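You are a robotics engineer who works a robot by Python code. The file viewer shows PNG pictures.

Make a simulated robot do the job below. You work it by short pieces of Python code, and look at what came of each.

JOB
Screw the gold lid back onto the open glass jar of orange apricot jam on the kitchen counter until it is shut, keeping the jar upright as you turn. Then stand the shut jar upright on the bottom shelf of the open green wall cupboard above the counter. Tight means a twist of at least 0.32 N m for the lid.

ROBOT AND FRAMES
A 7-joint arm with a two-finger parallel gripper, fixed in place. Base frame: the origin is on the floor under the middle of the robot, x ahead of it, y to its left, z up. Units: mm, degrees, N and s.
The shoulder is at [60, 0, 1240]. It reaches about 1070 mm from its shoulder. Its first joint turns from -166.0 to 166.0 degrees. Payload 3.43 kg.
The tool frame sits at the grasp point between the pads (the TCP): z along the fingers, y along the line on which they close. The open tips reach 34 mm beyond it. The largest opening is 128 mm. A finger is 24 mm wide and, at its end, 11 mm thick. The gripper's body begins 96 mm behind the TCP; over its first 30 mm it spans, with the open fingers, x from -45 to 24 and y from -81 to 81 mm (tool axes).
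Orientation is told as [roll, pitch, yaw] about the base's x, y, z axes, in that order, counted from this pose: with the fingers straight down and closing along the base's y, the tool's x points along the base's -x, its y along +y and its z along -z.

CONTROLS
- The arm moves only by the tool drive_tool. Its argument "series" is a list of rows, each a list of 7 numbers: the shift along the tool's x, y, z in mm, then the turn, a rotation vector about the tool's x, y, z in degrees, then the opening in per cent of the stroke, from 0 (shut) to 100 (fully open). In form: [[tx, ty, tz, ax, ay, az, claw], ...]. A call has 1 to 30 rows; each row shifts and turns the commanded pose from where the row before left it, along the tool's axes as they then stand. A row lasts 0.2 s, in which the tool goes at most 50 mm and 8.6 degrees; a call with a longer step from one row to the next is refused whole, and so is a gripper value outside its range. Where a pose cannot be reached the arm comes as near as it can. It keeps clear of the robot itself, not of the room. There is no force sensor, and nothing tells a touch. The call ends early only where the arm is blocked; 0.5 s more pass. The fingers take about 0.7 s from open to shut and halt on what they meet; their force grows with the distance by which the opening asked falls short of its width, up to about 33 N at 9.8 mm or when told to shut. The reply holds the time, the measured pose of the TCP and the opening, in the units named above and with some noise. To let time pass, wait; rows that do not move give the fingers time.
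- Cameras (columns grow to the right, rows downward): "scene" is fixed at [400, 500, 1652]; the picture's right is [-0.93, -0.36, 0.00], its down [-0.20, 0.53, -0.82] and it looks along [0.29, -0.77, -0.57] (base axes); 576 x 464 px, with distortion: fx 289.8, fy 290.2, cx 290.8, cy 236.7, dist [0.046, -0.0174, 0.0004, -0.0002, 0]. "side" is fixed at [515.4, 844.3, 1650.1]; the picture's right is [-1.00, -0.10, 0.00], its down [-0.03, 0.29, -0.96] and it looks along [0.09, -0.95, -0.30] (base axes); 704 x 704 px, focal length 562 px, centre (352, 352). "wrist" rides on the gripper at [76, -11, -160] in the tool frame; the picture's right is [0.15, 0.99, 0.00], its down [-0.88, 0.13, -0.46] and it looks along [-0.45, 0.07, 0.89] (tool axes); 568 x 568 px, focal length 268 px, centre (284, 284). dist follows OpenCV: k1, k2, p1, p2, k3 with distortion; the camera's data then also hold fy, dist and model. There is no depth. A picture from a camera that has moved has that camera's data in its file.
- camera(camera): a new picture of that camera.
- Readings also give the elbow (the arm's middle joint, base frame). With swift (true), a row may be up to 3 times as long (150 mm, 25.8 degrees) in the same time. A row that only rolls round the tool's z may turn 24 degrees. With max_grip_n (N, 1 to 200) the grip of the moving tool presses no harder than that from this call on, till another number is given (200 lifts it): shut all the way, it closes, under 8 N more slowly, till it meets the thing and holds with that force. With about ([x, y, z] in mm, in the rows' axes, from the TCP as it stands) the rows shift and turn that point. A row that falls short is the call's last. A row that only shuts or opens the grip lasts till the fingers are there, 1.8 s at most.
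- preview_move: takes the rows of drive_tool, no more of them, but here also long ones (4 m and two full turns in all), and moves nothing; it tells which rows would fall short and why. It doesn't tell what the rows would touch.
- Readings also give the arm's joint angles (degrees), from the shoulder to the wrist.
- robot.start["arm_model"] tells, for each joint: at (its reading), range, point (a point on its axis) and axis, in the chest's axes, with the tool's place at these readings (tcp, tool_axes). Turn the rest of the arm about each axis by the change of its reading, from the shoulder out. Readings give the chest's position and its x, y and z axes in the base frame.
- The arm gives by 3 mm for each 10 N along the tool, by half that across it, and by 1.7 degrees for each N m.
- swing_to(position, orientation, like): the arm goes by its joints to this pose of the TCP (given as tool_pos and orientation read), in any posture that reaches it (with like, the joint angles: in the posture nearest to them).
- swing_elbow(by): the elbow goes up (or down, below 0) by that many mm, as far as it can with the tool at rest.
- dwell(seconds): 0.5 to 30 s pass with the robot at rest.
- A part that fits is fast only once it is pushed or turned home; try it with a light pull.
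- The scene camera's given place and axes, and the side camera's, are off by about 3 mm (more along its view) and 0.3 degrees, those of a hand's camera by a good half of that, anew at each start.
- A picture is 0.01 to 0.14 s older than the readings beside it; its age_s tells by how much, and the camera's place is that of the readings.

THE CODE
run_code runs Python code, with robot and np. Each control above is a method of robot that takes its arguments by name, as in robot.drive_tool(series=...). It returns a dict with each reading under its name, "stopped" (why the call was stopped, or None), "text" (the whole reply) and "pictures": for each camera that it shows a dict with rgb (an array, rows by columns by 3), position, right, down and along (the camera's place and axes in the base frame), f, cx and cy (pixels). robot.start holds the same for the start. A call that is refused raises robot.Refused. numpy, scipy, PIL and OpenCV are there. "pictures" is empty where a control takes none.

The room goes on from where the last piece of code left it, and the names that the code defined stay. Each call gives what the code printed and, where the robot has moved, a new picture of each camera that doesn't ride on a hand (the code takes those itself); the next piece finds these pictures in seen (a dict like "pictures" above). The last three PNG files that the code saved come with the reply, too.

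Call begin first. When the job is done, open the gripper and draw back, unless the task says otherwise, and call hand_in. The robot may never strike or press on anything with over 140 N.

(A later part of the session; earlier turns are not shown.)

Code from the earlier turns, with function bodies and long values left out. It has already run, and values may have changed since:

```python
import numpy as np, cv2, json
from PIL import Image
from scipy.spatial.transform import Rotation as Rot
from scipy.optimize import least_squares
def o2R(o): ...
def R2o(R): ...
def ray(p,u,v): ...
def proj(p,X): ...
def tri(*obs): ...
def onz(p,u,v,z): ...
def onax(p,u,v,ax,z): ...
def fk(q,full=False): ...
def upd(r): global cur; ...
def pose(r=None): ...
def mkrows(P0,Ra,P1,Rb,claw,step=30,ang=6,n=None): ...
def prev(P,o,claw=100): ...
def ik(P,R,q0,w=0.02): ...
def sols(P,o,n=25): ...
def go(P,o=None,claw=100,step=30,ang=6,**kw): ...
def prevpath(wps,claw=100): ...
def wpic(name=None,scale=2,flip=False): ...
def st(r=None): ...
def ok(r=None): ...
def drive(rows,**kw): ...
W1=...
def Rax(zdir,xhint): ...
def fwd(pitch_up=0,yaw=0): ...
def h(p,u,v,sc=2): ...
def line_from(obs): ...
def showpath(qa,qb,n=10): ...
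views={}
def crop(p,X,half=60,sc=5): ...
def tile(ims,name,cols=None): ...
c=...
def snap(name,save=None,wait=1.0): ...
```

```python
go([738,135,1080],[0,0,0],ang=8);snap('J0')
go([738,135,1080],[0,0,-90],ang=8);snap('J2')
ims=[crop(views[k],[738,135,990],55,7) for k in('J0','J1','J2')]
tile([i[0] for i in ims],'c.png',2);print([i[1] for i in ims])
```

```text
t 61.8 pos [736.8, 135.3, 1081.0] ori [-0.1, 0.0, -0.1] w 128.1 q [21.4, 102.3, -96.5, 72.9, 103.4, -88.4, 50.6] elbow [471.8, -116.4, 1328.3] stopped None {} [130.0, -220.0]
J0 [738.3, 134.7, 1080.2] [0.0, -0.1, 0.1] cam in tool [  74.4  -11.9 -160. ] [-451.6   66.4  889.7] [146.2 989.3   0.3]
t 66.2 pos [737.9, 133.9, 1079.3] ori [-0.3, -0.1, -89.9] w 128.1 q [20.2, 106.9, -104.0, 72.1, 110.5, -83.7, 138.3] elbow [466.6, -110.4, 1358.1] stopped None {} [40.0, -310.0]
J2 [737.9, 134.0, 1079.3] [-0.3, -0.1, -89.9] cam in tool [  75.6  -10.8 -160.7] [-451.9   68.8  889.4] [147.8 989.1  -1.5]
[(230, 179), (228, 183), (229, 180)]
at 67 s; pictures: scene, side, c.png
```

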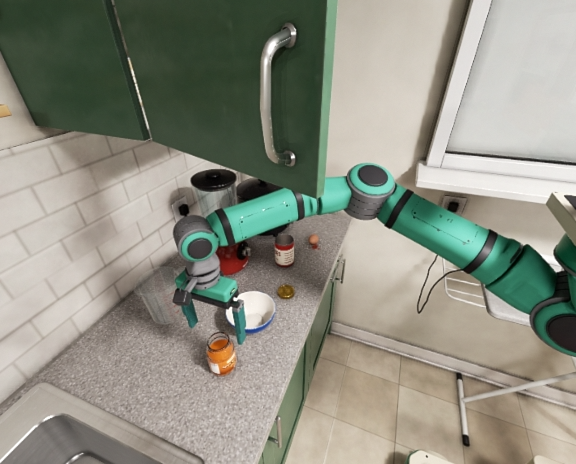

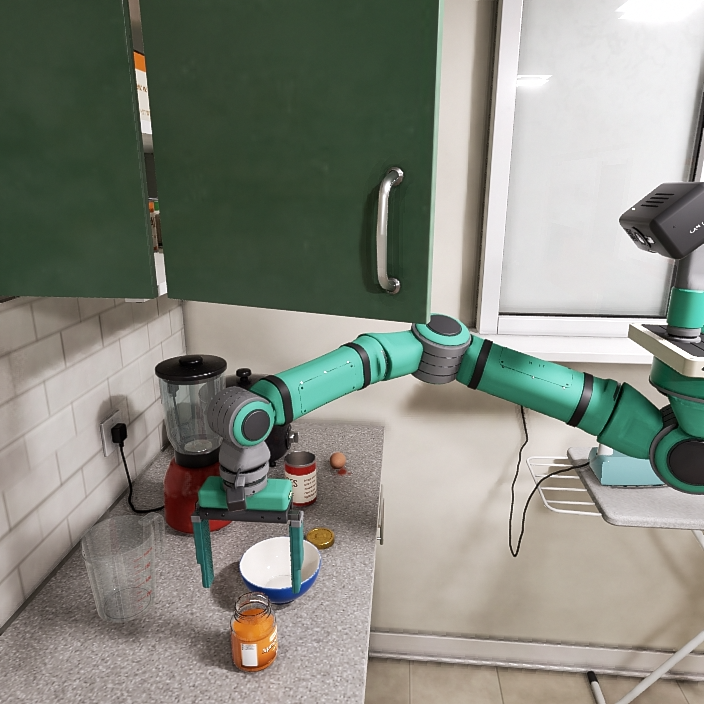

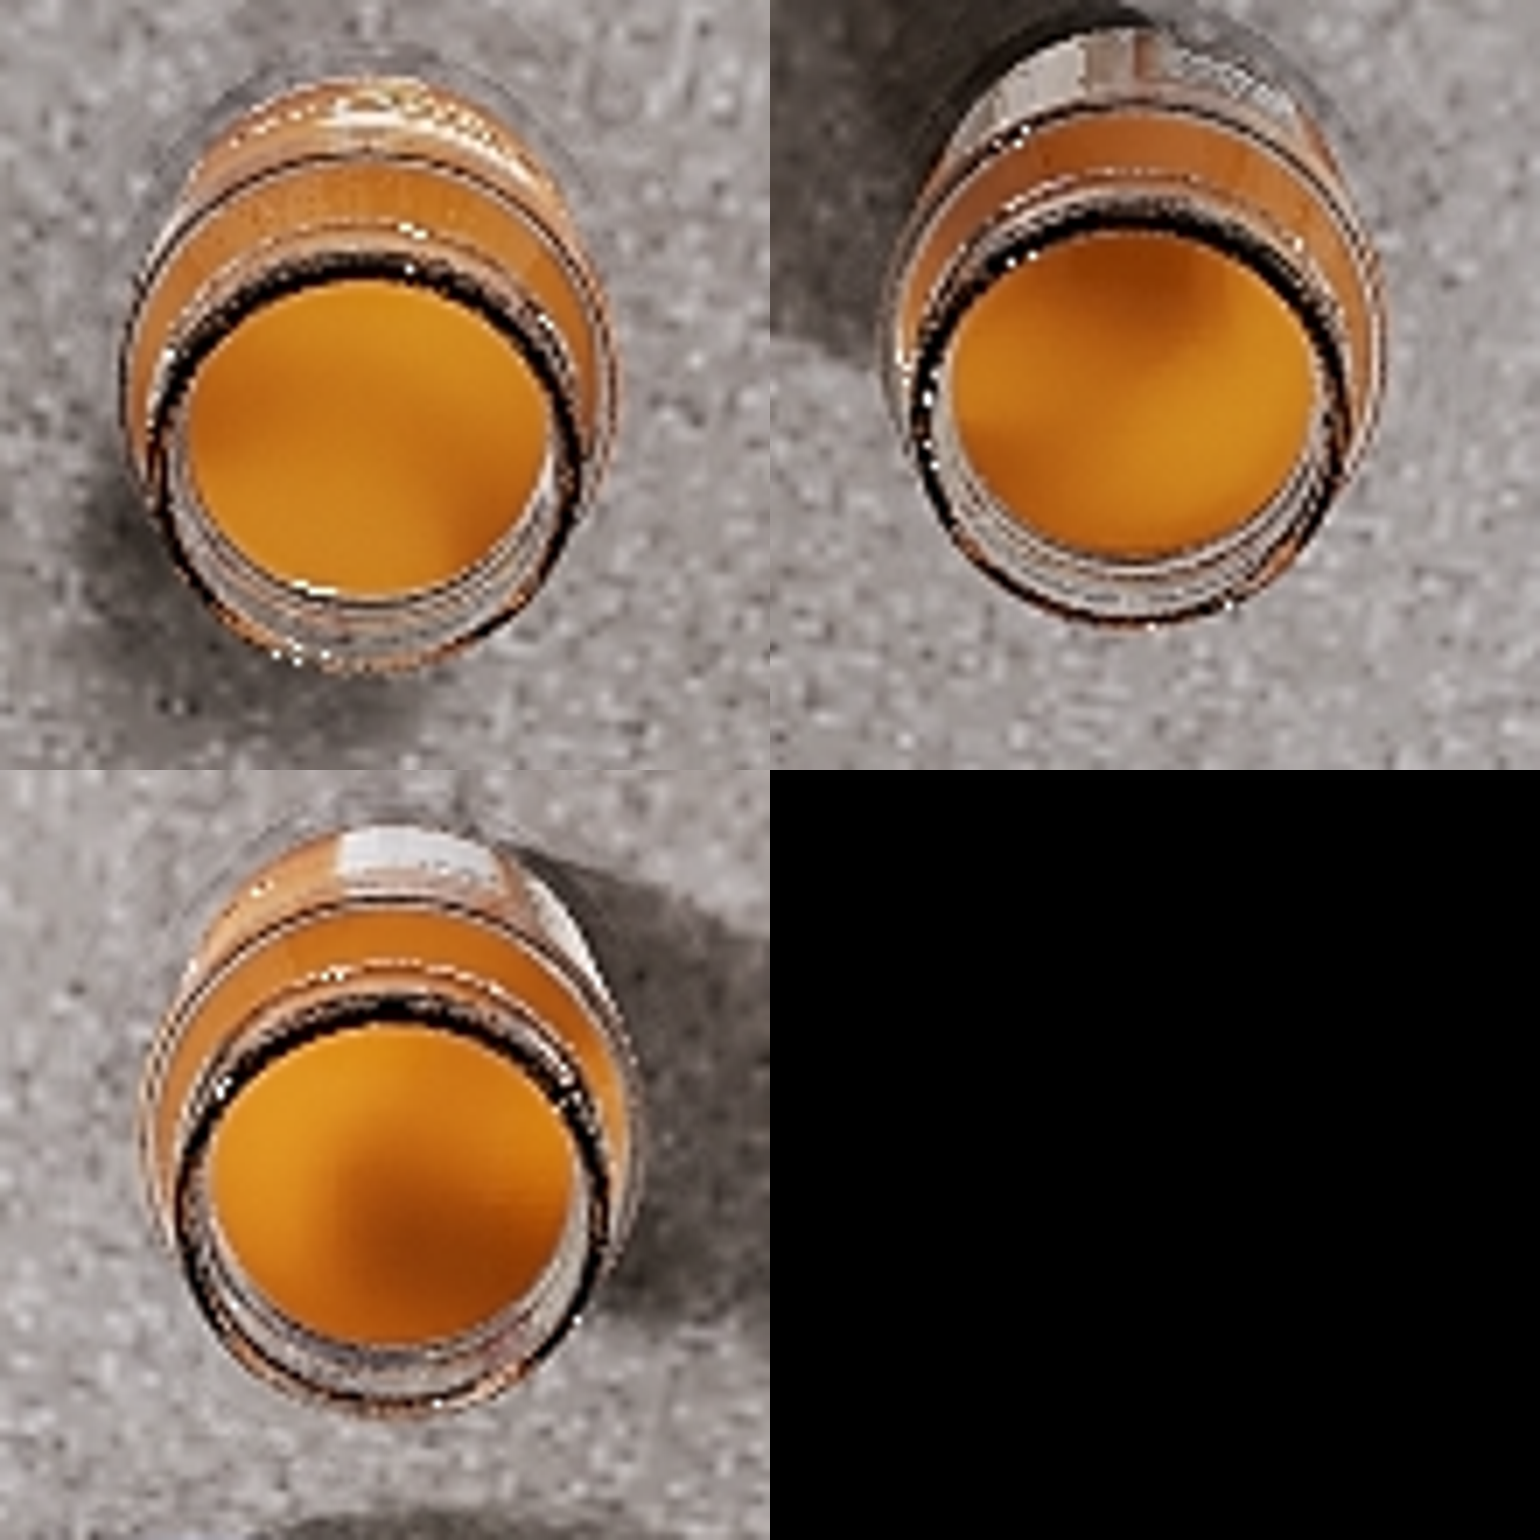

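```python
# gripper mask in wrist image
gm=np.full((568,568),255,np.uint8)
cv2.fillPoly(gm,[np.array([[0,335],[50,310],[145,243],[190,222],[205,230],[205,270],[155,328],[395,352],[352,285],[362,250],[380,250],[420,280],[500,362],[568,400],[568,568],[0,568]])],0)
def ortho(p,z,x0=560,y0=-420,nx=450,ny=800,res=1.0):
    xs=x0+np.arange(nx)*res;ys=y0+np.arange(ny)*res
    X,Y=np.meshgrid(xs,ys,indexing='ij')
    pts=np.stack([X.ravel(),Y.ravel(),np.full(X.size,z)],1)
    uv=proj(p,pts).reshape(nx,ny,2).astype(np.float32)
    front=((pts-p['position'])@p['along']>50).reshape(nx,ny)
    im=cv2.remap(p['rgb'],uv[...,0],uv[...,1],cv2.INTER_CUBIC)
    m=cv2.remap(gm,uv[...,0],uv[...,1],cv2.INTER_NEAREST)*front
    return im,m
def matchpair(a,b,z=902):
    pa,pb=views[a],views[b]
    A,ma=ortho(pa,z);B,mb=ortho(pb,z)
    def hp(I):
        g=cv2.cvtColor(I,cv2.COLOR_RGB2GRAY).astype(np.float32);return cv2.GaussianBlur(g,(0,0),1)-cv2.GaussianBlur(g,(0,0),5)
    a_,b_=hp(A),hp(B);out=[]
    sat=lambda I:(I.max(2).astype(int)-I.min(2))
    ma=(ma>0)&(sat(A)<30);mb=(mb>0)&(sat(B)<30)
    H=14;Sx=10
    for i in range(45,420,16):
        for j in range(30,770,16):
            if not ma[i-H:i+H+1,j-H:j+H+1].all() or not mb[i-H-4:i+H+5,j-H-4:j+H+5].all(): continue
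            c=cv2.matchTemplate(b_[i-H-Sx:i+H+Sx+1,j-H-Sx:j+H+Sx+1],a_[i-H:i+H+1,j-H:j+H+1],cv2.TM_CCOEFF_NORMED)
            k=np.unravel_index(c.argmax(),c.shape)
            if c.max()<0.6 or min(k)==0 or max(k)==2*Sx: continue
            sub=lambda l,m,r:0.5*(l-r)/(l-2*m+r)
            di=k[0]-Sx+sub(c[k[0]-1,k[1]],c[k],c[k[0]+1,k[1]]);dj=k[1]-Sx+sub(c[k[0],k[1]-1],c[k],c[k[0],k[1]+1])
            out.append((*proj(pa,[560+i,-420+j,z])[0],*proj(pb,[560+i+di,-420+j+dj,z])[0],di,dj))
    return np.array(out)
names=['L0','L1','L2','M1','J0','J1','J2']
M={}
for i,a in enumerate(names):
    for b in names[i+1:]:
        m=matchpair(a,b)
        if len(m)>8: M[a,b]=m;print(a,b,len(m),np.median(m[:,4:],0),np.std(m[:,4:],0))
```

```text
L0 L1 136 [-1.   4.6] [0.3 0.4]
L0 L2 111 [-1.6 -2.1] [0.2 0.1]
L0 M1 96 [-1.6  0.1] [0.7 0.7]
L0 J0 34 [ 1.7 -9.2] [0.2 0.2]
L0 J1 27 [-2.2 -6.1] [0.1 0.3]
L1 L2 134 [-0.7 -6.6] [0.4 0.5]
L1 M1 84 [-0.6 -4.7] [0.6 0.5]
L2 M1 156 [-0.1  2.2] [1.1 0.7]
L2 J0 45 [ 3.2 -7.2] [1.6 0.4]
L2 J1 19 [-3.1 -7.2] [2.6 2.8]
M1 J0 40 [ 3.1 -9.3] [0.7 2.8]
M1 J1 75 [-1.2 -5.7] [0.4 0.7]
J0 J1 160 [-3.6  3.7] [0.9 0.8]
J0 J2 169 [-5.8 -1.2] [0.4 0.9]
J1 J2 155 [-2.3 -4.9] [0.3 0.5]
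at 67 s; pictures: none, as the robot has not moved
```

```python
def camR(p): return np.stack([p['right'],p['down'],p['along']],1)
CT=np.array([76,-11,-160.])
CR=Rot.from_matrix(np.array([views[k]['R'].T@camR(views[k]) for k in names])).mean().as_matrix()
def mk(p,pos,Rc):
    q=dict(p);q['position']=pos;q['right'],q['down'],q['along']=Rc.T;return q
def corr(p,x,d=np.zeros(6),src='cam'):
    if src=='cam': pos,Rc=p['position'],camR(p)
    else: pos,Rc=p['P']+p['R']@CT,p['R']@CR
    pos=pos+Rc@x[:3]+d[:3];Rc=Rot.from_rotvec(np.radians(d[3:])).as_matrix()@Rc@Rot.from_rotvec(np.radians(x[3:6])).as_matrix()
    return mk(p,pos,Rc)
def onzv(p,uv,z):
    d=p['along'][None]+((uv[:,0]-p['cx'])/p['f'])[:,None]*p['right']+((uv[:,1]-p['cy'])/p['f'])[:,None]*p['down']
    return p['position']+d*((z-p['position'][2])/d[:,2])[:,None]
def ba(src,free):
    def f(x):
        C={k:corr(views[k],x[:6],x[7+6*i:13+6*i] if free else np.zeros(6),src) for i,k in enumerate(names)}
        r=[]
        for (a,b),m in M.items():
            r.append(((onzv(C[a],m[:,:2],x[6])-onzv(C[b],m[:,2:4],x[6]))[:,:2]).ravel()/0.3)
        r.append(x[:3]/2);r.append(x[3:6]/0.2)
        if free:
            d=x[7:].reshape(-1,6);r.append((d[:,:3]/0.8).ravel());r.append((d[:,3:]/0.12).ravel())
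        return np.concatenate(r)
    x0=np.r_[np.zeros(6),902,np.zeros(6*len(names) if free else 0)]
    sol=least_squares(f,x0,loss='soft_l1')
    with np.printoptions(precision=2):
        print(src,free,sol.x[:7],'med res',np.median(np.abs(sol.fun))*0.3)
        if free: print(sol.x[7:].reshape(-1,6))
    return sol.x
for src in('cam','tool'):
    ba(src,False)
xc=ba('cam',True);xt=ba('tool',True)
```

```text
cam False [   0.75   99.84 -196.42    0.05    0.04    0.29 1129.96] med res 0.6228710023856365
tool False [  1.13  31.68 -59.37   0.31   0.02  -0.08 977.74] med res 0.4824187861617304
cam True [  1.83   3.19   1.11   0.09  -0.17   0.29 933.09] med res 0.04765115768367423
[[  4.3   10.99   1.45  -0.01  -0.01   0.02]
 [  0.61  12.37   0.78  -0.01  -0.04  -0.15]
 [  0.01   8.69   1.94   0.01  -0.01   0.04]
 [ -0.1    0.    -2.43   0.07  -0.06   0.07]
 [ -0.64 -12.03  -0.44   0.19   0.1   -0.05]
 [ -1.15 -10.68  -0.56   0.23   0.06   0.  ]
 [ -0.02 -15.19  -0.45   0.28   0.15  -0.05]]
tool True [  1.35   5.89   1.18   0.09  -0.18   0.35 941.55] med res 0.04636301999473603
[[  2.64  15.37   0.41   0.02  -0.14  -0.05]
 [  0.48  16.     1.13  -0.01  -0.16   0.  ]
 [  0.13  12.34   1.4    0.09  -0.02  -0.03]
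 [ -0.08   0.    -2.25   0.05  -0.02  -0.01]
 [ -0.53 -15.19  -0.51   0.06   0.1   -0.06]
 [ -0.92 -15.48  -1.16   0.17   0.15   0.02]
 [ -0.18 -17.51   0.13   0.26   0.16   0.04]]
at 67 s; pictures: none, as the robot has not moved
```

```python
def ba(src,free):
    def f(x):
        C={k:corr(views[k],x[:6],x[7+6*i:13+6*i] if free else np.zeros(6),src) for i,k in enumerate(names)}
        r=[]
        for (a,b),m in M.items():
            r.append((proj(C[b],onzv(C[a],m[:,:2],x[6]))-m[:,2:4]).ravel()/0.4)
            r.append((proj(C[a],onzv(C[b],m[:,2:4],x[6]))-m[:,:2]).ravel()/0.4)
        r=np.concatenate(r);r=np.sign(r)*np.sqrt(2*(np.sqrt(1+r*r)-1));r=[r]
        r.append(x[:3]/2);r.append(x[3:6]/0.2)
        if free:
            d=x[7:].reshape(-1,6);r.append((d[:,:3]/0.8).ravel());r.append((d[:,3:]/0.12).ravel())
        return np.concatenate(r)
    x0=np.r_[np.zeros(6),902,np.zeros(6*len(names) if free else 0)]
    sol=least_squares(f,x0)
    with np.printoptions(precision=2):
        print(src,free,sol.x[:7],'med res',np.median(np.abs(sol.fun))*0.4)
        if free: print(sol.x[7:].reshape(-1,6))
    return sol.x
for src in('cam','tool'):
    ba(src,False)
xc=ba('cam',True);xt=ba('tool',True)
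```

```text
cam False [  1.22  30.55 -59.47   0.16  -0.03   0.19 977.22] med res 0.586258566358062
tool False [  1.22  13.56 -24.01   0.31  -0.01  -0.07 938.16] med res 0.35842728682534253
cam True [  1.44  -0.17  -0.2    0.11   0.01  -0.04 909.79] med res 0.049060029799256
[[ 1.34  0.21 -0.12 -0.03 -0.01  0.03]
 [-0.02 -0.08 -0.82 -0.01 -0.04 -0.13]
 [-1.3   0.25  0.3  -0.02 -0.01  0.06]
 [-0.15 -0.61 -0.77  0.08 -0.05  0.09]
 [-1.29  0.61  0.59  0.17  0.09 -0.04]
 [ 0.45  0.21  0.29  0.24  0.06  0.03]
 [ 0.97 -0.59  0.52  0.28  0.13 -0.03]]
tool True [  0.85  -0.02  -0.05   0.11   0.1   -0.23 910.46] med res 0.04761448834273602
[[ 0.46  0.67 -1.48  0.01 -0.14 -0.03]
 [ 0.18  0.36 -0.78  0.   -0.14  0.03]
 [-1.13 -0.47 -0.52  0.06 -0.03 -0.  ]
 [-0.18 -0.22  0.11  0.06 -0.    0.01]
 [-0.67  0.58  0.97  0.05  0.08 -0.03]
 [ 0.66 -0.68  0.13  0.17  0.15  0.05]
 [ 0.68 -0.24  1.56  0.26  0.12  0.06]]
at 67 s; pictures: none, as the robot has not moved
```

```python
C1={k:corr(views[k],xc[:6],xc[7+6*i:13+6*i],'cam') for i,k in enumerate(names)}
C2={k:corr(views[k],xt[:6],xt[7+6*i:13+6*i],'tool') for i,k in enumerate(names)}
CC={k:mk(views[k],(C1[k]['position']+C2[k]['position'])/2,Rot.from_matrix([camR(C1[k]),camR(C2[k])]).mean().as_matrix()) for k in names}
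XH=(xc[:6]+xt[:6])/2
def circ(c,r,z,n=72):
    a=np.linspace(0,2*np.pi,n,endpoint=False);return np.stack([c[0]+r*np.cos(a),c[1]+r*np.sin(a),np.full(n,z)],1)
# rim dark ring points, picked in the 7x crops
offs={'J0':(230,179,0,0),'J1':(228,183,770,0),'J2':(229,180,0,770)}
rim={'J0':[(370,265),(250,300),(175,385),(157,470),(185,560),(250,630),(370,668),(490,625),(560,535),(574,460),(550,370),(480,298)],
'J1':[(1135,222),(1020,252),(945,330),(920,420),(945,515),(1020,592),(1130,622),(1240,595),(1315,515),(1340,430),(1318,330),(1245,255)],
'J2':[(395,1008),(280,1040),(208,1120),(185,1210),(210,1305),(285,1380),(390,1408),(500,1380),(575,1305),(600,1215),(578,1120),(505,1042)]}
def fitc(obs,x0):
    def f(x):
        return np.concatenate([np.linalg.norm(onzv(p,uv,x[2])[:,:2]-x[:2],axis=1)-x[3] for p,uv in obs])
    so=least_squares(f,x0);return so.x,np.std(so.fun)
obs=[(CC[k],(np.array(rim[k])-offs[k][2:]+.5)/7-.5+offs[k][:2]) for k in rim]
print('rim',fitc(obs,[738,135,1010,26]))
def lidedge(p,X,half=45):
    u,v=proj(p,X)[0];hsv=cv2.cvtColor(cv2.resize(p['rgb'],None,fx=4,fy=4,interpolation=cv2.INTER_CUBIC),cv2.COLOR_RGB2HSV)
    m=((hsv[...,1]>110)&(hsv[...,0]>10)&(hsv[...,0]<35)&(hsv[...,2]>35)).astype(np.uint8)
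    mm=np.zeros_like(m);cv2.circle(mm,(int(u*4),int(v*4)),half*4,1,-1);m*=mm
    m=cv2.morphologyEx(m,cv2.MORPH_CLOSE,np.ones((9,9),np.uint8))
    c=max(cv2.findContours(m,cv2.RETR_EXTERNAL,cv2.CHAIN_APPROX_NONE)[0],key=len)[:,0]
    return (c[::6]+.5)/4-.5
obs=[(CC[k],lidedge(CC[k],[681,-182,920])) for k in('L0','L1','L2')]
print('lid',fitc(obs,[681,-182,920,28]))
for o in obs:
    pts=onzv(o[0],o[1],920);print(pts.min(0),pts.max(0))
def draw(p,X,curves,half=55,sc=7):
    im,(u0,v0)=crop(p,X,half,sc);a=np.array(im)
    for c,col in curves:
        for u,v in (proj(p,c)-[u0,v0]+.5)*sc-.5: cv2.circle(a,(int(u),int(v)),2,col,-1)
    return Image.fromarray(a)
W1c=corr(W1,XH)
tile([draw(W1c,[681,-180,918],[(circ([681,-181],28.5,910),(255,0,0)),(circ([681,-181],28.5,926),(0,0,255))]),draw(corr(W1,XH),[738,120,965],[(circ([738,135],26,1012),(255,0,0)),(circ([738,135],34,910),(0,0,255))])],'c.png')
```

```text
rim (array([ 740.1,  135.4, 1012.5,   26.4]), np.float64(0.2248666075478195))
lid (array([ 680.4, -175.4,  919. ,   30.4]), np.float64(0.7390835193347072))
[ 648.6 -205.5  920. ] [ 711.6 -145.4  920. ]
[ 651.1 -207.2  920. ] [ 710.7 -144.8  920. ]
[ 650.2 -206.4  920. ] [ 710.5 -144.   920. ]
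at 67 s; pictures: c.png
```

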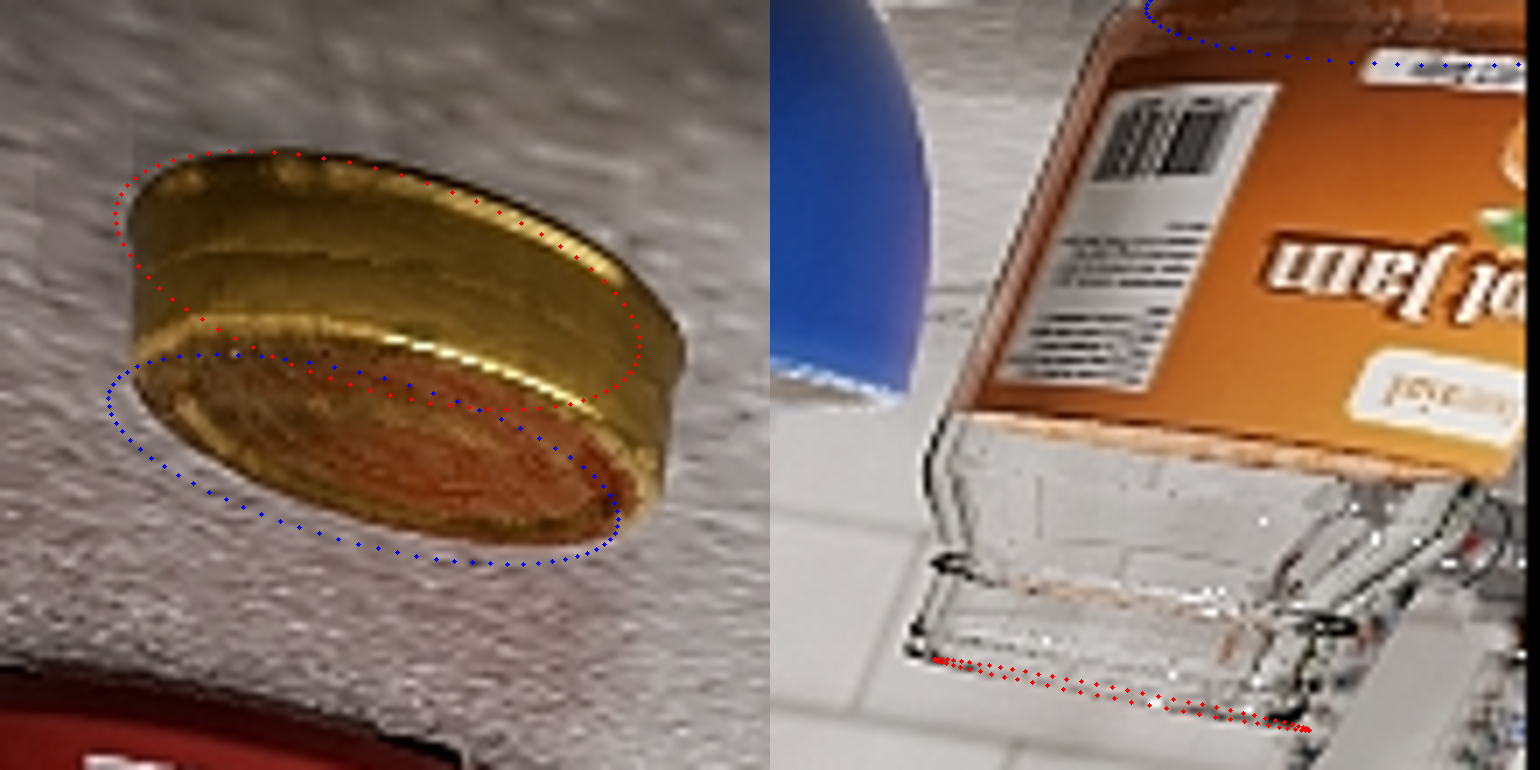

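```python
ZC=910.1
JAR=np.array([740.1,135.4,1012.5]);LID=np.array([680.4,-175.4,924.])
HT=CT+CR@xt[:3];HR=CR@Rot.from_rotvec(np.radians(xt[3:6])).as_matrix()   # hand-eye
def hp(I):
    g=cv2.cvtColor(I,cv2.COLOR_RGB2GRAY).astype(np.float32);return cv2.GaussianBlur(g,(0,0),1)-cv2.GaussianBlur(g,(0,0),5)
def sat(I): return I.max(2).astype(int)-I.min(2)
REF={}
for k in names:
    A,ma=ortho(CC[k],ZC);REF[k]=(hp(A),(ma>0)&(sat(A)<30))
def locate(p,refs=None,verbose=True):
    p0=mk(p,(p['position']+camR(p)@xc[:3]+p['P']+p['R']@HT)/2,p['R']@HR)
    B,mb=ortho(p0,ZC);b_=hp(B);mb=(mb>0)&(sat(B)<30)
    X=[];U=[];H=14;Sx=6
    for k in (refs or (['J0','J1','J2'] if p['P'][1]>0 else ['L0','L1','L2'])):
        a_,ma=REF[k]
        for i in range(45,420,14):
            for j in range(30,770,14):
                if not ma[i-H:i+H+1,j-H:j+H+1].all() or not mb[i-H-2:i+H+3,j-H-2:j+H+3].all(): continue
                c=cv2.matchTemplate(b_[i-H-Sx:i+H+Sx+1,j-H-Sx:j+H+Sx+1],a_[i-H:i+H+1,j-H:j+H+1],cv2.TM_CCOEFF_NORMED)
                kk=np.unravel_index(c.argmax(),c.shape)
                if c.max()<0.65 or min(kk)==0 or max(kk)==2*Sx: continue
                sub=lambda l,m,r:0.5*(l-r)/(l-2*m+r)
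                di=kk[0]-Sx+sub(c[kk[0]-1,kk[1]],c[kk],c[kk[0]+1,kk[1]]);dj=kk[1]-Sx+sub(c[kk[0],kk[1]-1],c[kk],c[kk[0],kk[1]+1])
                X.append([560+i,-420+j,ZC]);U.append(proj(p0,[560+i+di,-420+j+dj,ZC])[0])
    X=np.array(X);U=np.array(U)
    def cam(d): return mk(p,p0['position']+d[:3],Rot.from_rotvec(np.radians(d[3:])).as_matrix()@camR(p0))
    def f(d):
        r=(proj(cam(d),X)-U).ravel()/0.3;r=np.sign(r)*np.sqrt(np.log1p(r*r))
        return np.r_[r,d[:3]/1.5,d[3:]/0.3]
    so=least_squares(f,np.zeros(6));c=cam(so.x)
    Rt=camR(c)@HR.T;Pt=c['position']-Rt@HT
    c['Pv'],c['Rv']=Pt,Rt
    if verbose:
        with np.printoptions(precision=2): print('  vis',Pt,R2o(Rt),'tip',Pt+Rt[:,2]*34,'n',len(X),'res',np.median(np.abs(proj(c,X)-U)).round(2))
    return c
go([738,135,1090],[0,0,0],ang=8)
go([738,135,1090],[0,0,90],ang=8)
go([680.4,-175.4,1070],[0,0,90],claw=75)
go([680.4,-175.4,985],[0,0,90],claw=75,step=20)
c=locate(snap('a','w1.png'))
```

```text
t 70.1 pos [737.4, 135.7, 1090.8] ori [0.1, -0.2, 0.1] w 128.1 q [21.0, 102.8, -96.0, 71.9, 103.7, -89.2, 50.0] elbow [470.2, -117.3, 1329.9] stopped None {} [130.0, -220.0]
t 72.9 pos [740.4, 134.7, 1089.8] ori [0.0, -0.1, 90.0] w 128.1 q [21.2, 99.6, -91.4, 71.8, 99.5, -92.6, -39.4] elbow [473.0, -113.8, 1312.6] stopped None {} [220.0, -130.0]
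t 75.6 pos [677.6, -173.4, 1071.9] ori [0.4, -0.1, 90.0] w 96.0 q [54.4, 98.5, -89.7, 86.5, 98.2, -92.0, -57.8] elbow [345.0, -327.2, 1306.6] stopped None {} [230.0, -110.0]
t 77.8 pos [681.5, -176.0, 983.8] ori [-0.2, 0.1, 90.0] w 96.0 q [54.5, 92.6, -94.5, 87.5, 92.1, -86.4, -57.2] elbow [342.9, -334.0, 1256.0] stopped None {} [230.0, -110.0]
a [681.7, -176.6, 983.2] [-0.2, 0.1, 90.0] cam in tool [  75.7  -10.6 -159.8] [-448.5   68.3  891.2] [146.5 989.3  -2.2]
  vis [ 681.8  -175.58  983.11] [-0.28  0.25 89.89] tip [ 681.96 -175.73  949.11] n 413 res 0.05
at 79 s; pictures: scene, side, w1.png
```

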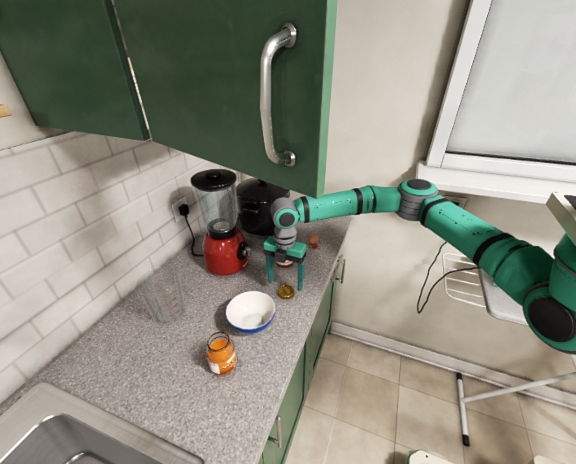

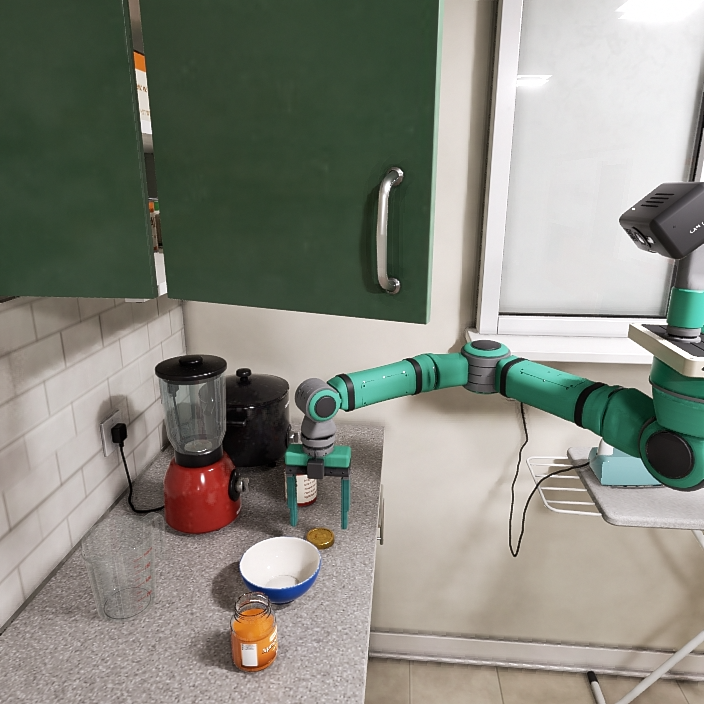

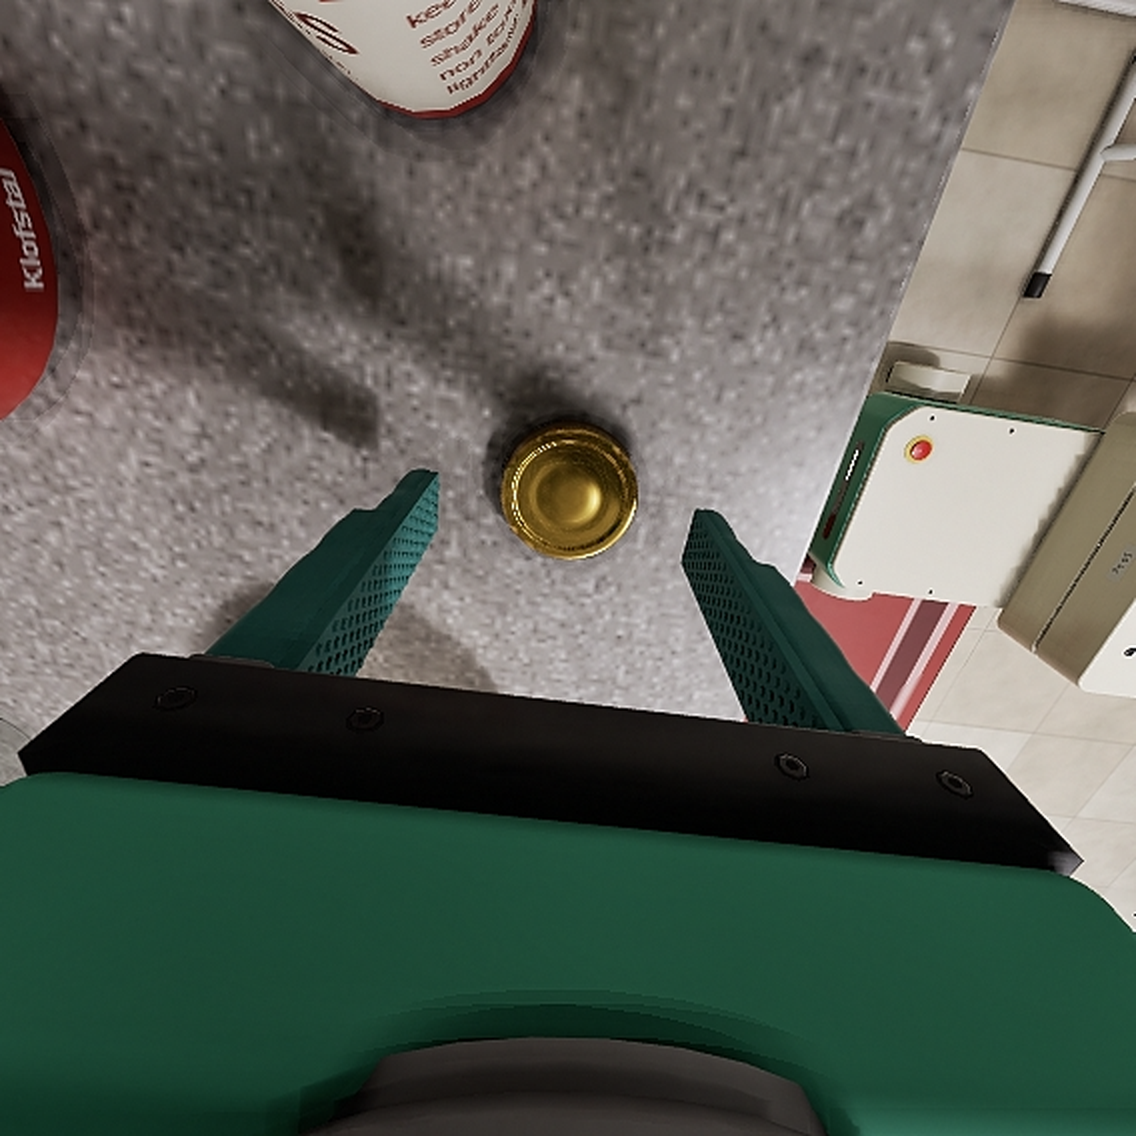

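```python
TC=mk(c,HT,HR)  # camera in tool frame
for u,v in[(438,472),(438,527),(696,510),(682,561)]:
    print(onz(*h(TC,u,v),34))
print(fitc([(c,lidedge(c,LID)),(CC['L2'],lidedge(CC['L2'],LID)),(CC['L0'],lidedge(CC['L0'],LID))],[681,-176,920,30]))
def vgo(c,P,o,claw,step=10,ang=6,**kw):
    Rb=o2R(o) if np.ndim(o)==1 else o
    r=drive(mkrows(c['Pv'],c['Rv'],np.array(P,float),Rb,claw,step,ang),**kw);st();return r
vgo(c,[680.4,-175.4,953],[0,0,90],66)
c=locate(snap('a'))
tile([draw(c,LID,[(circ(LID,30,910),(255,0,0)),(circ(LID,29,924),(0,0,255))],90,6)],'c.png')
```

```text
[ 10.8 -49.1  34. ]
[-11.4 -48.2  34. ]
[10.6 49.8 34. ]
[-11.6  49.8  34. ]
(array([ 680.3, -175.2,  919.8,   30.3]), np.float64(0.669604380874305))
t 80.0 pos [678.2, -176.5, 954.5] ori [0.1, -0.1, 90.0] w 84.2 q [54.6, 90.7, -96.4, 87.4, 90.7, -84.6, -57.2] elbow [344.1, -332.0, 1243.4] stopped None {} [230.0, -110.0]
a [678.4, -176.5, 954.8] [0.1, -0.1, 90.0] cam in tool [  75.5  -12.4 -160.1] [-450.    66.1  890.6] [145.5 989.4   0.2]
  vis [ 680.   -175.49  953.49] [ 0.02 -0.09 89.88] tip [ 679.99 -175.44  919.49] n 327 res 0.06
at 81 s; pictures: scene, side, c.png
```

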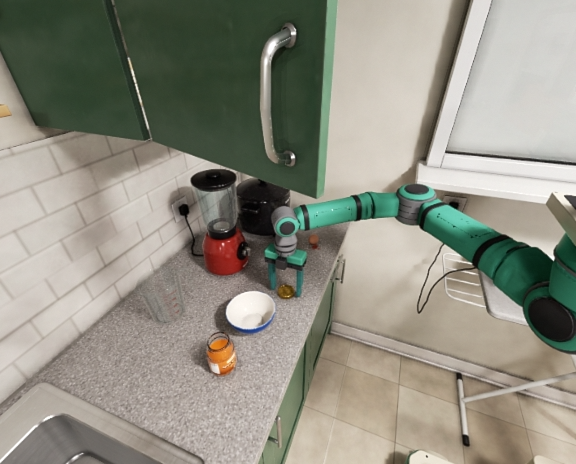

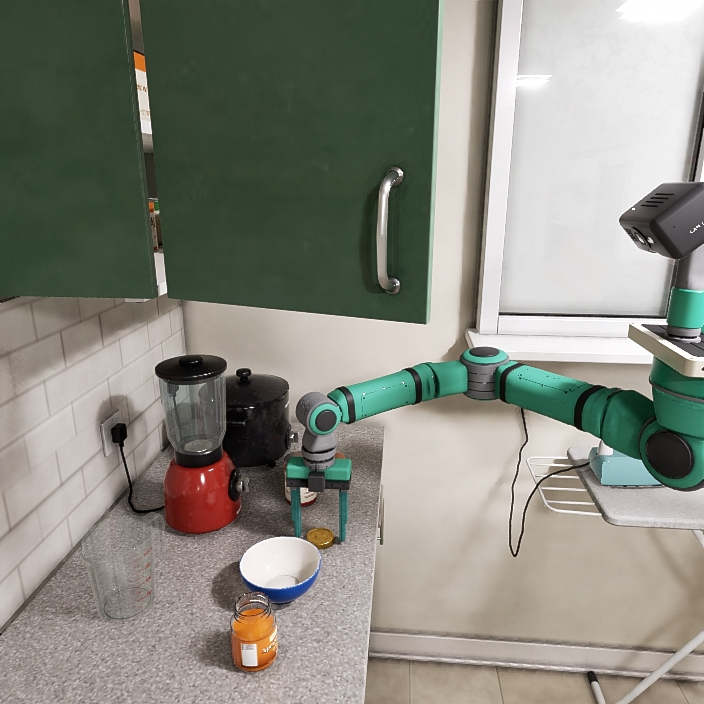

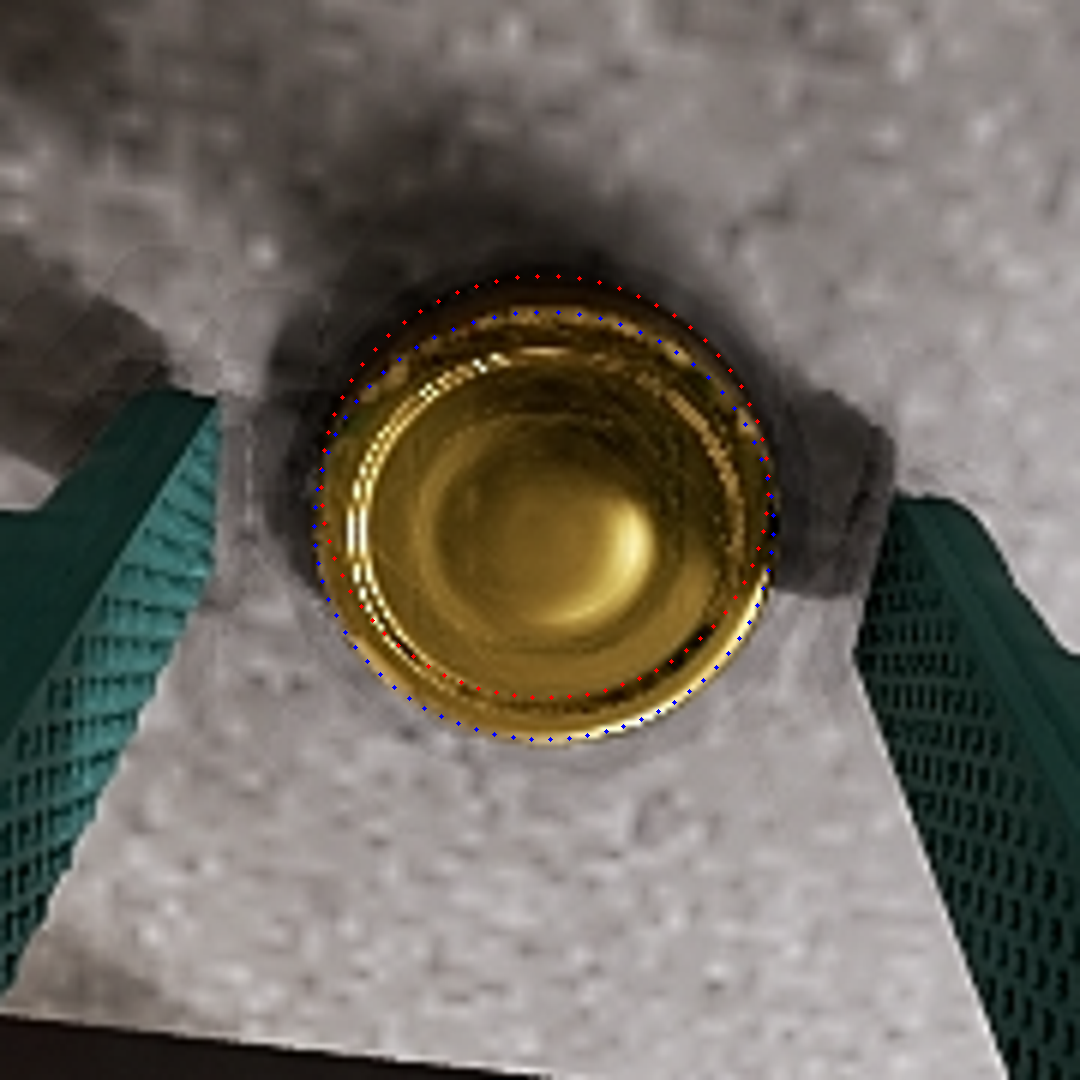

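```python
vgo(c,[680.3,-175.4,946],[0,0,90],60)
c=locate(snap('a'))
drive([[0,0,0,0,0,0,52]]+[[0,0,0,0,0,0,48]]*2+[[0,0,0,0,0,0,0]],max_grip_n=200);st()
c=locate(snap('g0'))
tile([draw(c,LID,[(circ(LID,30,910),(255,0,0)),(circ(LID,29,924),(0,0,255))],90,6)],'c.png')
```

```text
t 81.7 pos [678.7, -176.1, 947.5] ori [0.0, -0.1, 90.0] w 77.0 q [54.7, 90.1, -96.6, 87.4, 90.1, -84.1, -57.3] elbow [345.2, -333.5, 1236.4] stopped None {} [230.0, -110.0]
a [678.7, -176.0, 947.4] [0.0, -0.1, 90.0] cam in tool [  77.2  -12.2 -159. ] [-450.8   66.1  890.2] [145.2 989.4   0. ]
  vis [ 680.08 -175.91  946.21] [-0.05 -0.13 89.88] tip [ 680.11 -175.83  912.21] n 281 res 0.06
t 84.7 pos [678.9, -176.0, 947.7] ori [0.2, -0.1, 89.9] w 59.3 q [54.5, 90.1, -96.5, 87.1, 90.2, -84.4, -57.4] elbow [345.5, -329.5, 1234.4] stopped None {} [230.0, -110.0]
g0 [678.9, -176.0, 947.7] [0.2, -0.1, 90.0] cam in tool [  76.9  -11.6 -159.4] [-450.9   64.6  890.2] [144.9 989.4   1.6]
  vis [ 680.25 -175.87  946.34] [ 0.07 -0.04 89.84] tip [ 680.21 -175.84  912.34] n 276 res 0.07
at 86 s; pictures: scene, side, c.png
```

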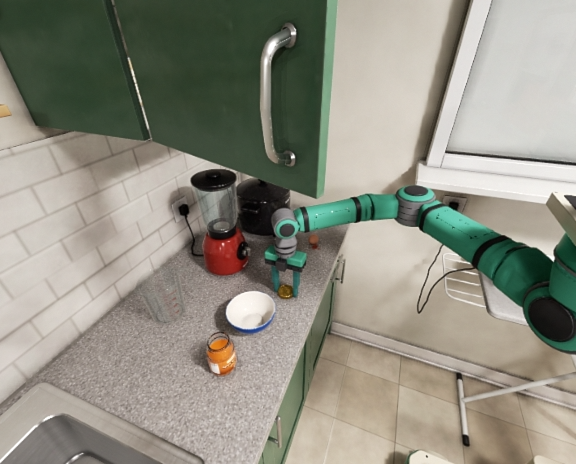

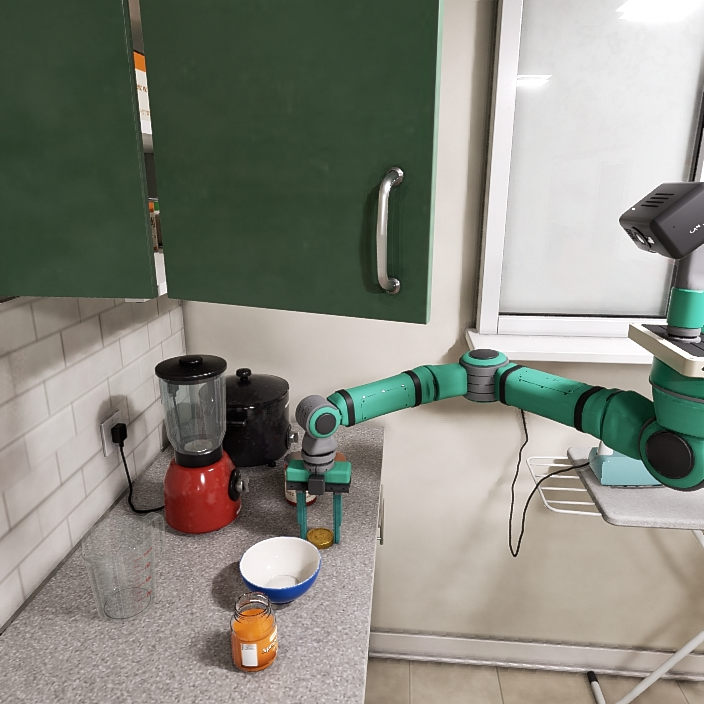

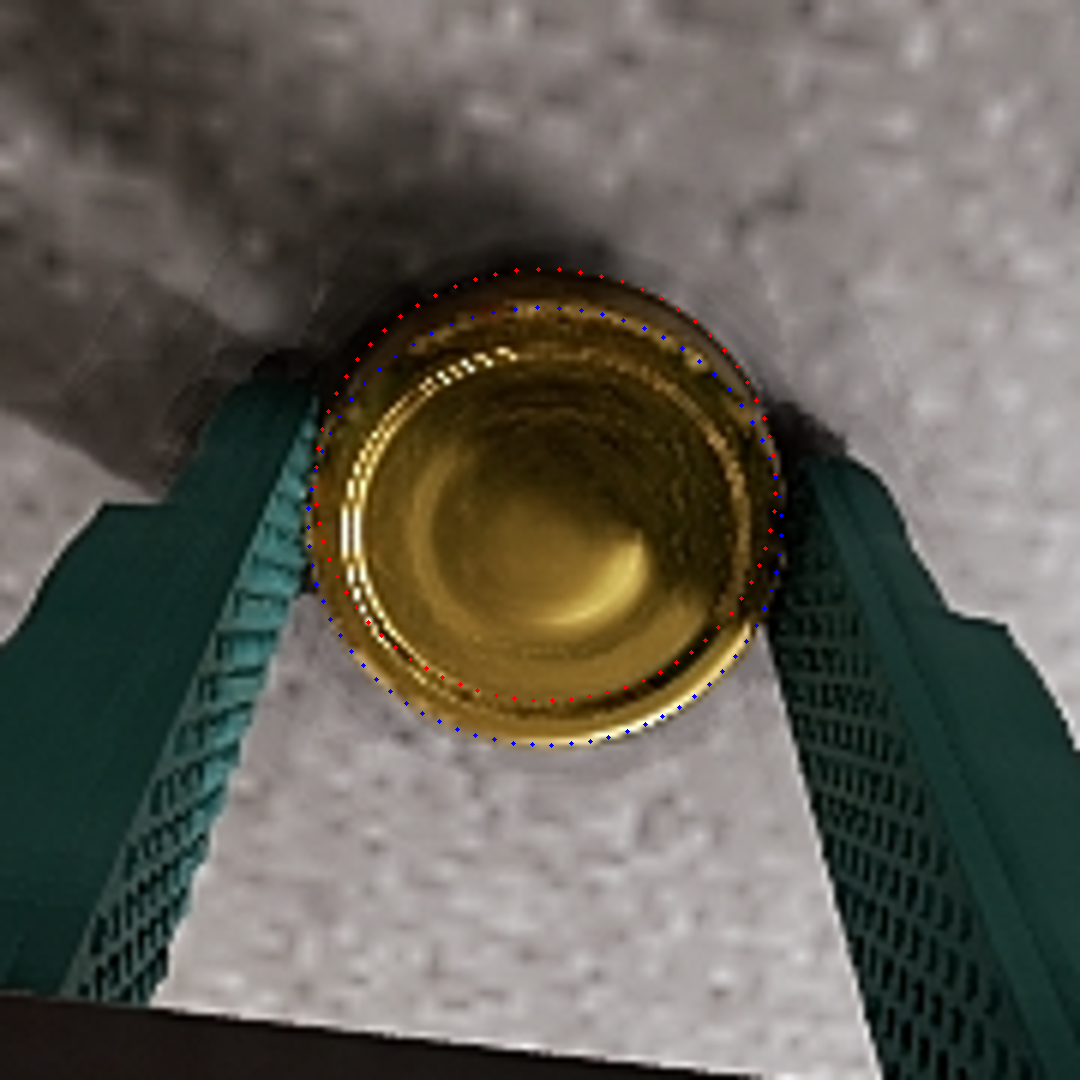

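```python
vgo(c,[680.3,-175.4,1085],[0,0,90],0,step=20)
go([740,135,1090],[0,0,90],claw=0,step=25)
go([740,135,1085],[0,0,180],claw=0,ang=8)
c=locate(snap('a'))
def tcrop(p,half=90,sc=6,curves=()):
    t=mk(p,HT,HR);return draw(t,[0,0,22],curves,half,sc)
tile([tcrop(views['g0'],70,5),tcrop(views['a'],70,5)],'c.png')
```

```text
t 87.7 pos [678.8, -175.5, 1086.1] ori [0.1, -0.1, 90.0] w 59.3 q [54.6, 99.1, -88.4, 86.2, 98.7, -93.1, -58.1] elbow [341.1, -327.3, 1308.5] stopped None {} [230.0, -110.0]
t 91.3 pos [739.8, 134.0, 1088.0] ori [-0.4, 0.2, 89.9] w 59.3 q [21.3, 99.4, -91.2, 72.2, 98.7, -92.6, -39.1] elbow [474.4, -122.5, 1310.4] stopped None {} [220.0, -130.0]
t 94.3 pos [739.5, 136.3, 1083.9] ori [0.1, -0.2, -179.5] w 59.3 q [21.0, 97.1, -88.3, 71.6, 96.2, -94.9, -129.5] elbow [478.5, -118.2, 1296.4] stopped None {} [310.0, -40.0]
a [739.8, 136.3, 1083.7] [0.1, -0.2, -179.6] cam in tool [  76.8  -10.9 -161.2] [-449.8   65.2  890.8] [145.3 989.3   1. ]
  vis [ 740.52  136.66 1084.92] [  -0.13   -0.2  -179.79] tip [ 740.4   136.74 1050.92] n 596 res 0.08
at 95 s; pictures: scene, side, c.png
```

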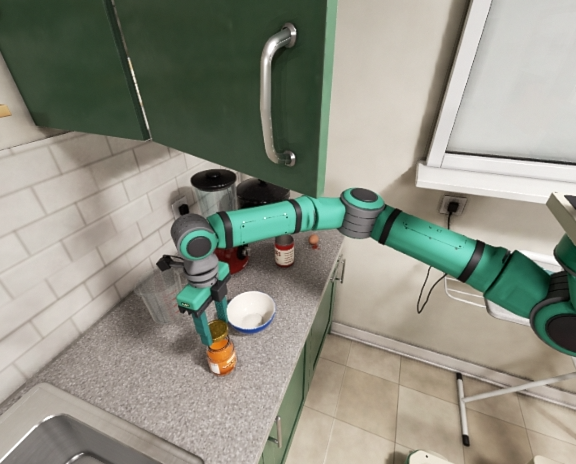

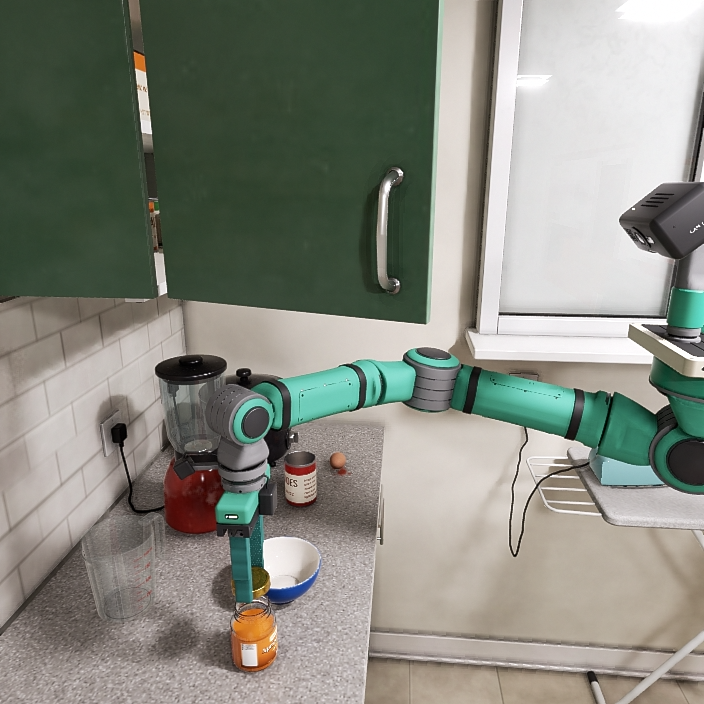

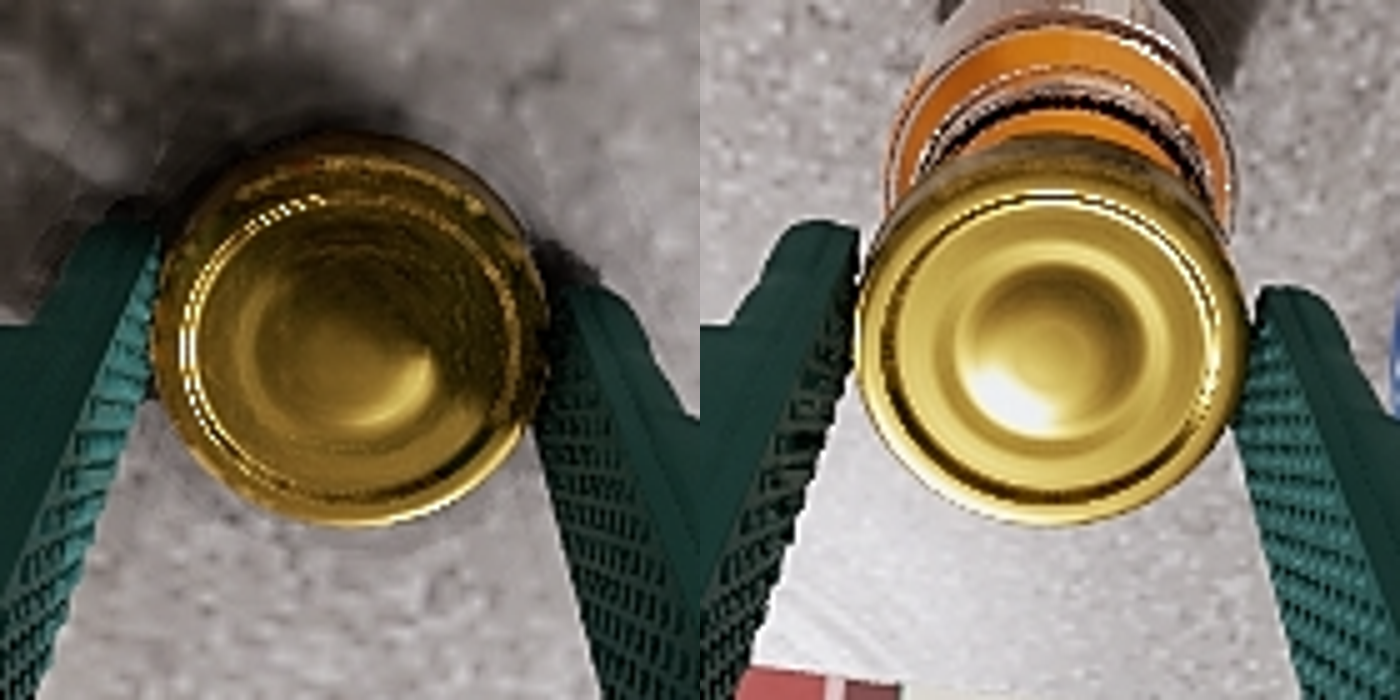

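```python
def jcurves(J=None):
    J=JAR if J is None else J
    return [(circ(J,26.4,1012.5),(255,0,0)),(circ(J,35,985),(0,0,255))]
v0=draw(c,JAR,jcurves(),70,5)
vgo(c,[740.4,135.4,1052],[0,0,180],0,step=8)
c=locate(snap('a'))
tile([v0,draw(c,JAR,jcurves(),70,5)],'c.png')
```

```text
t 96.6 pos [740.7, 134.5, 1052.2] ori [0.1, -0.2, -179.6] w 59.3 q [21.3, 94.5, -89.1, 72.3, 94.0, -93.3, -129.3] elbow [478.7, -122.1, 1275.6] stopped None {} [300.0, -40.0]
a [740.7, 134.5, 1052.6] [0.1, -0.2, -179.6] cam in tool [  76.9  -10.9 -158.5] [-452.    64.7  889.7] [146.2 989.2   2.4]
  vis [ 741.51  134.98 1052.54] [  -0.17   -0.23 -179.78] tip [ 741.37  135.09 1018.54] n 547 res 0.09
at 98 s; pictures: scene, side, c.png
```

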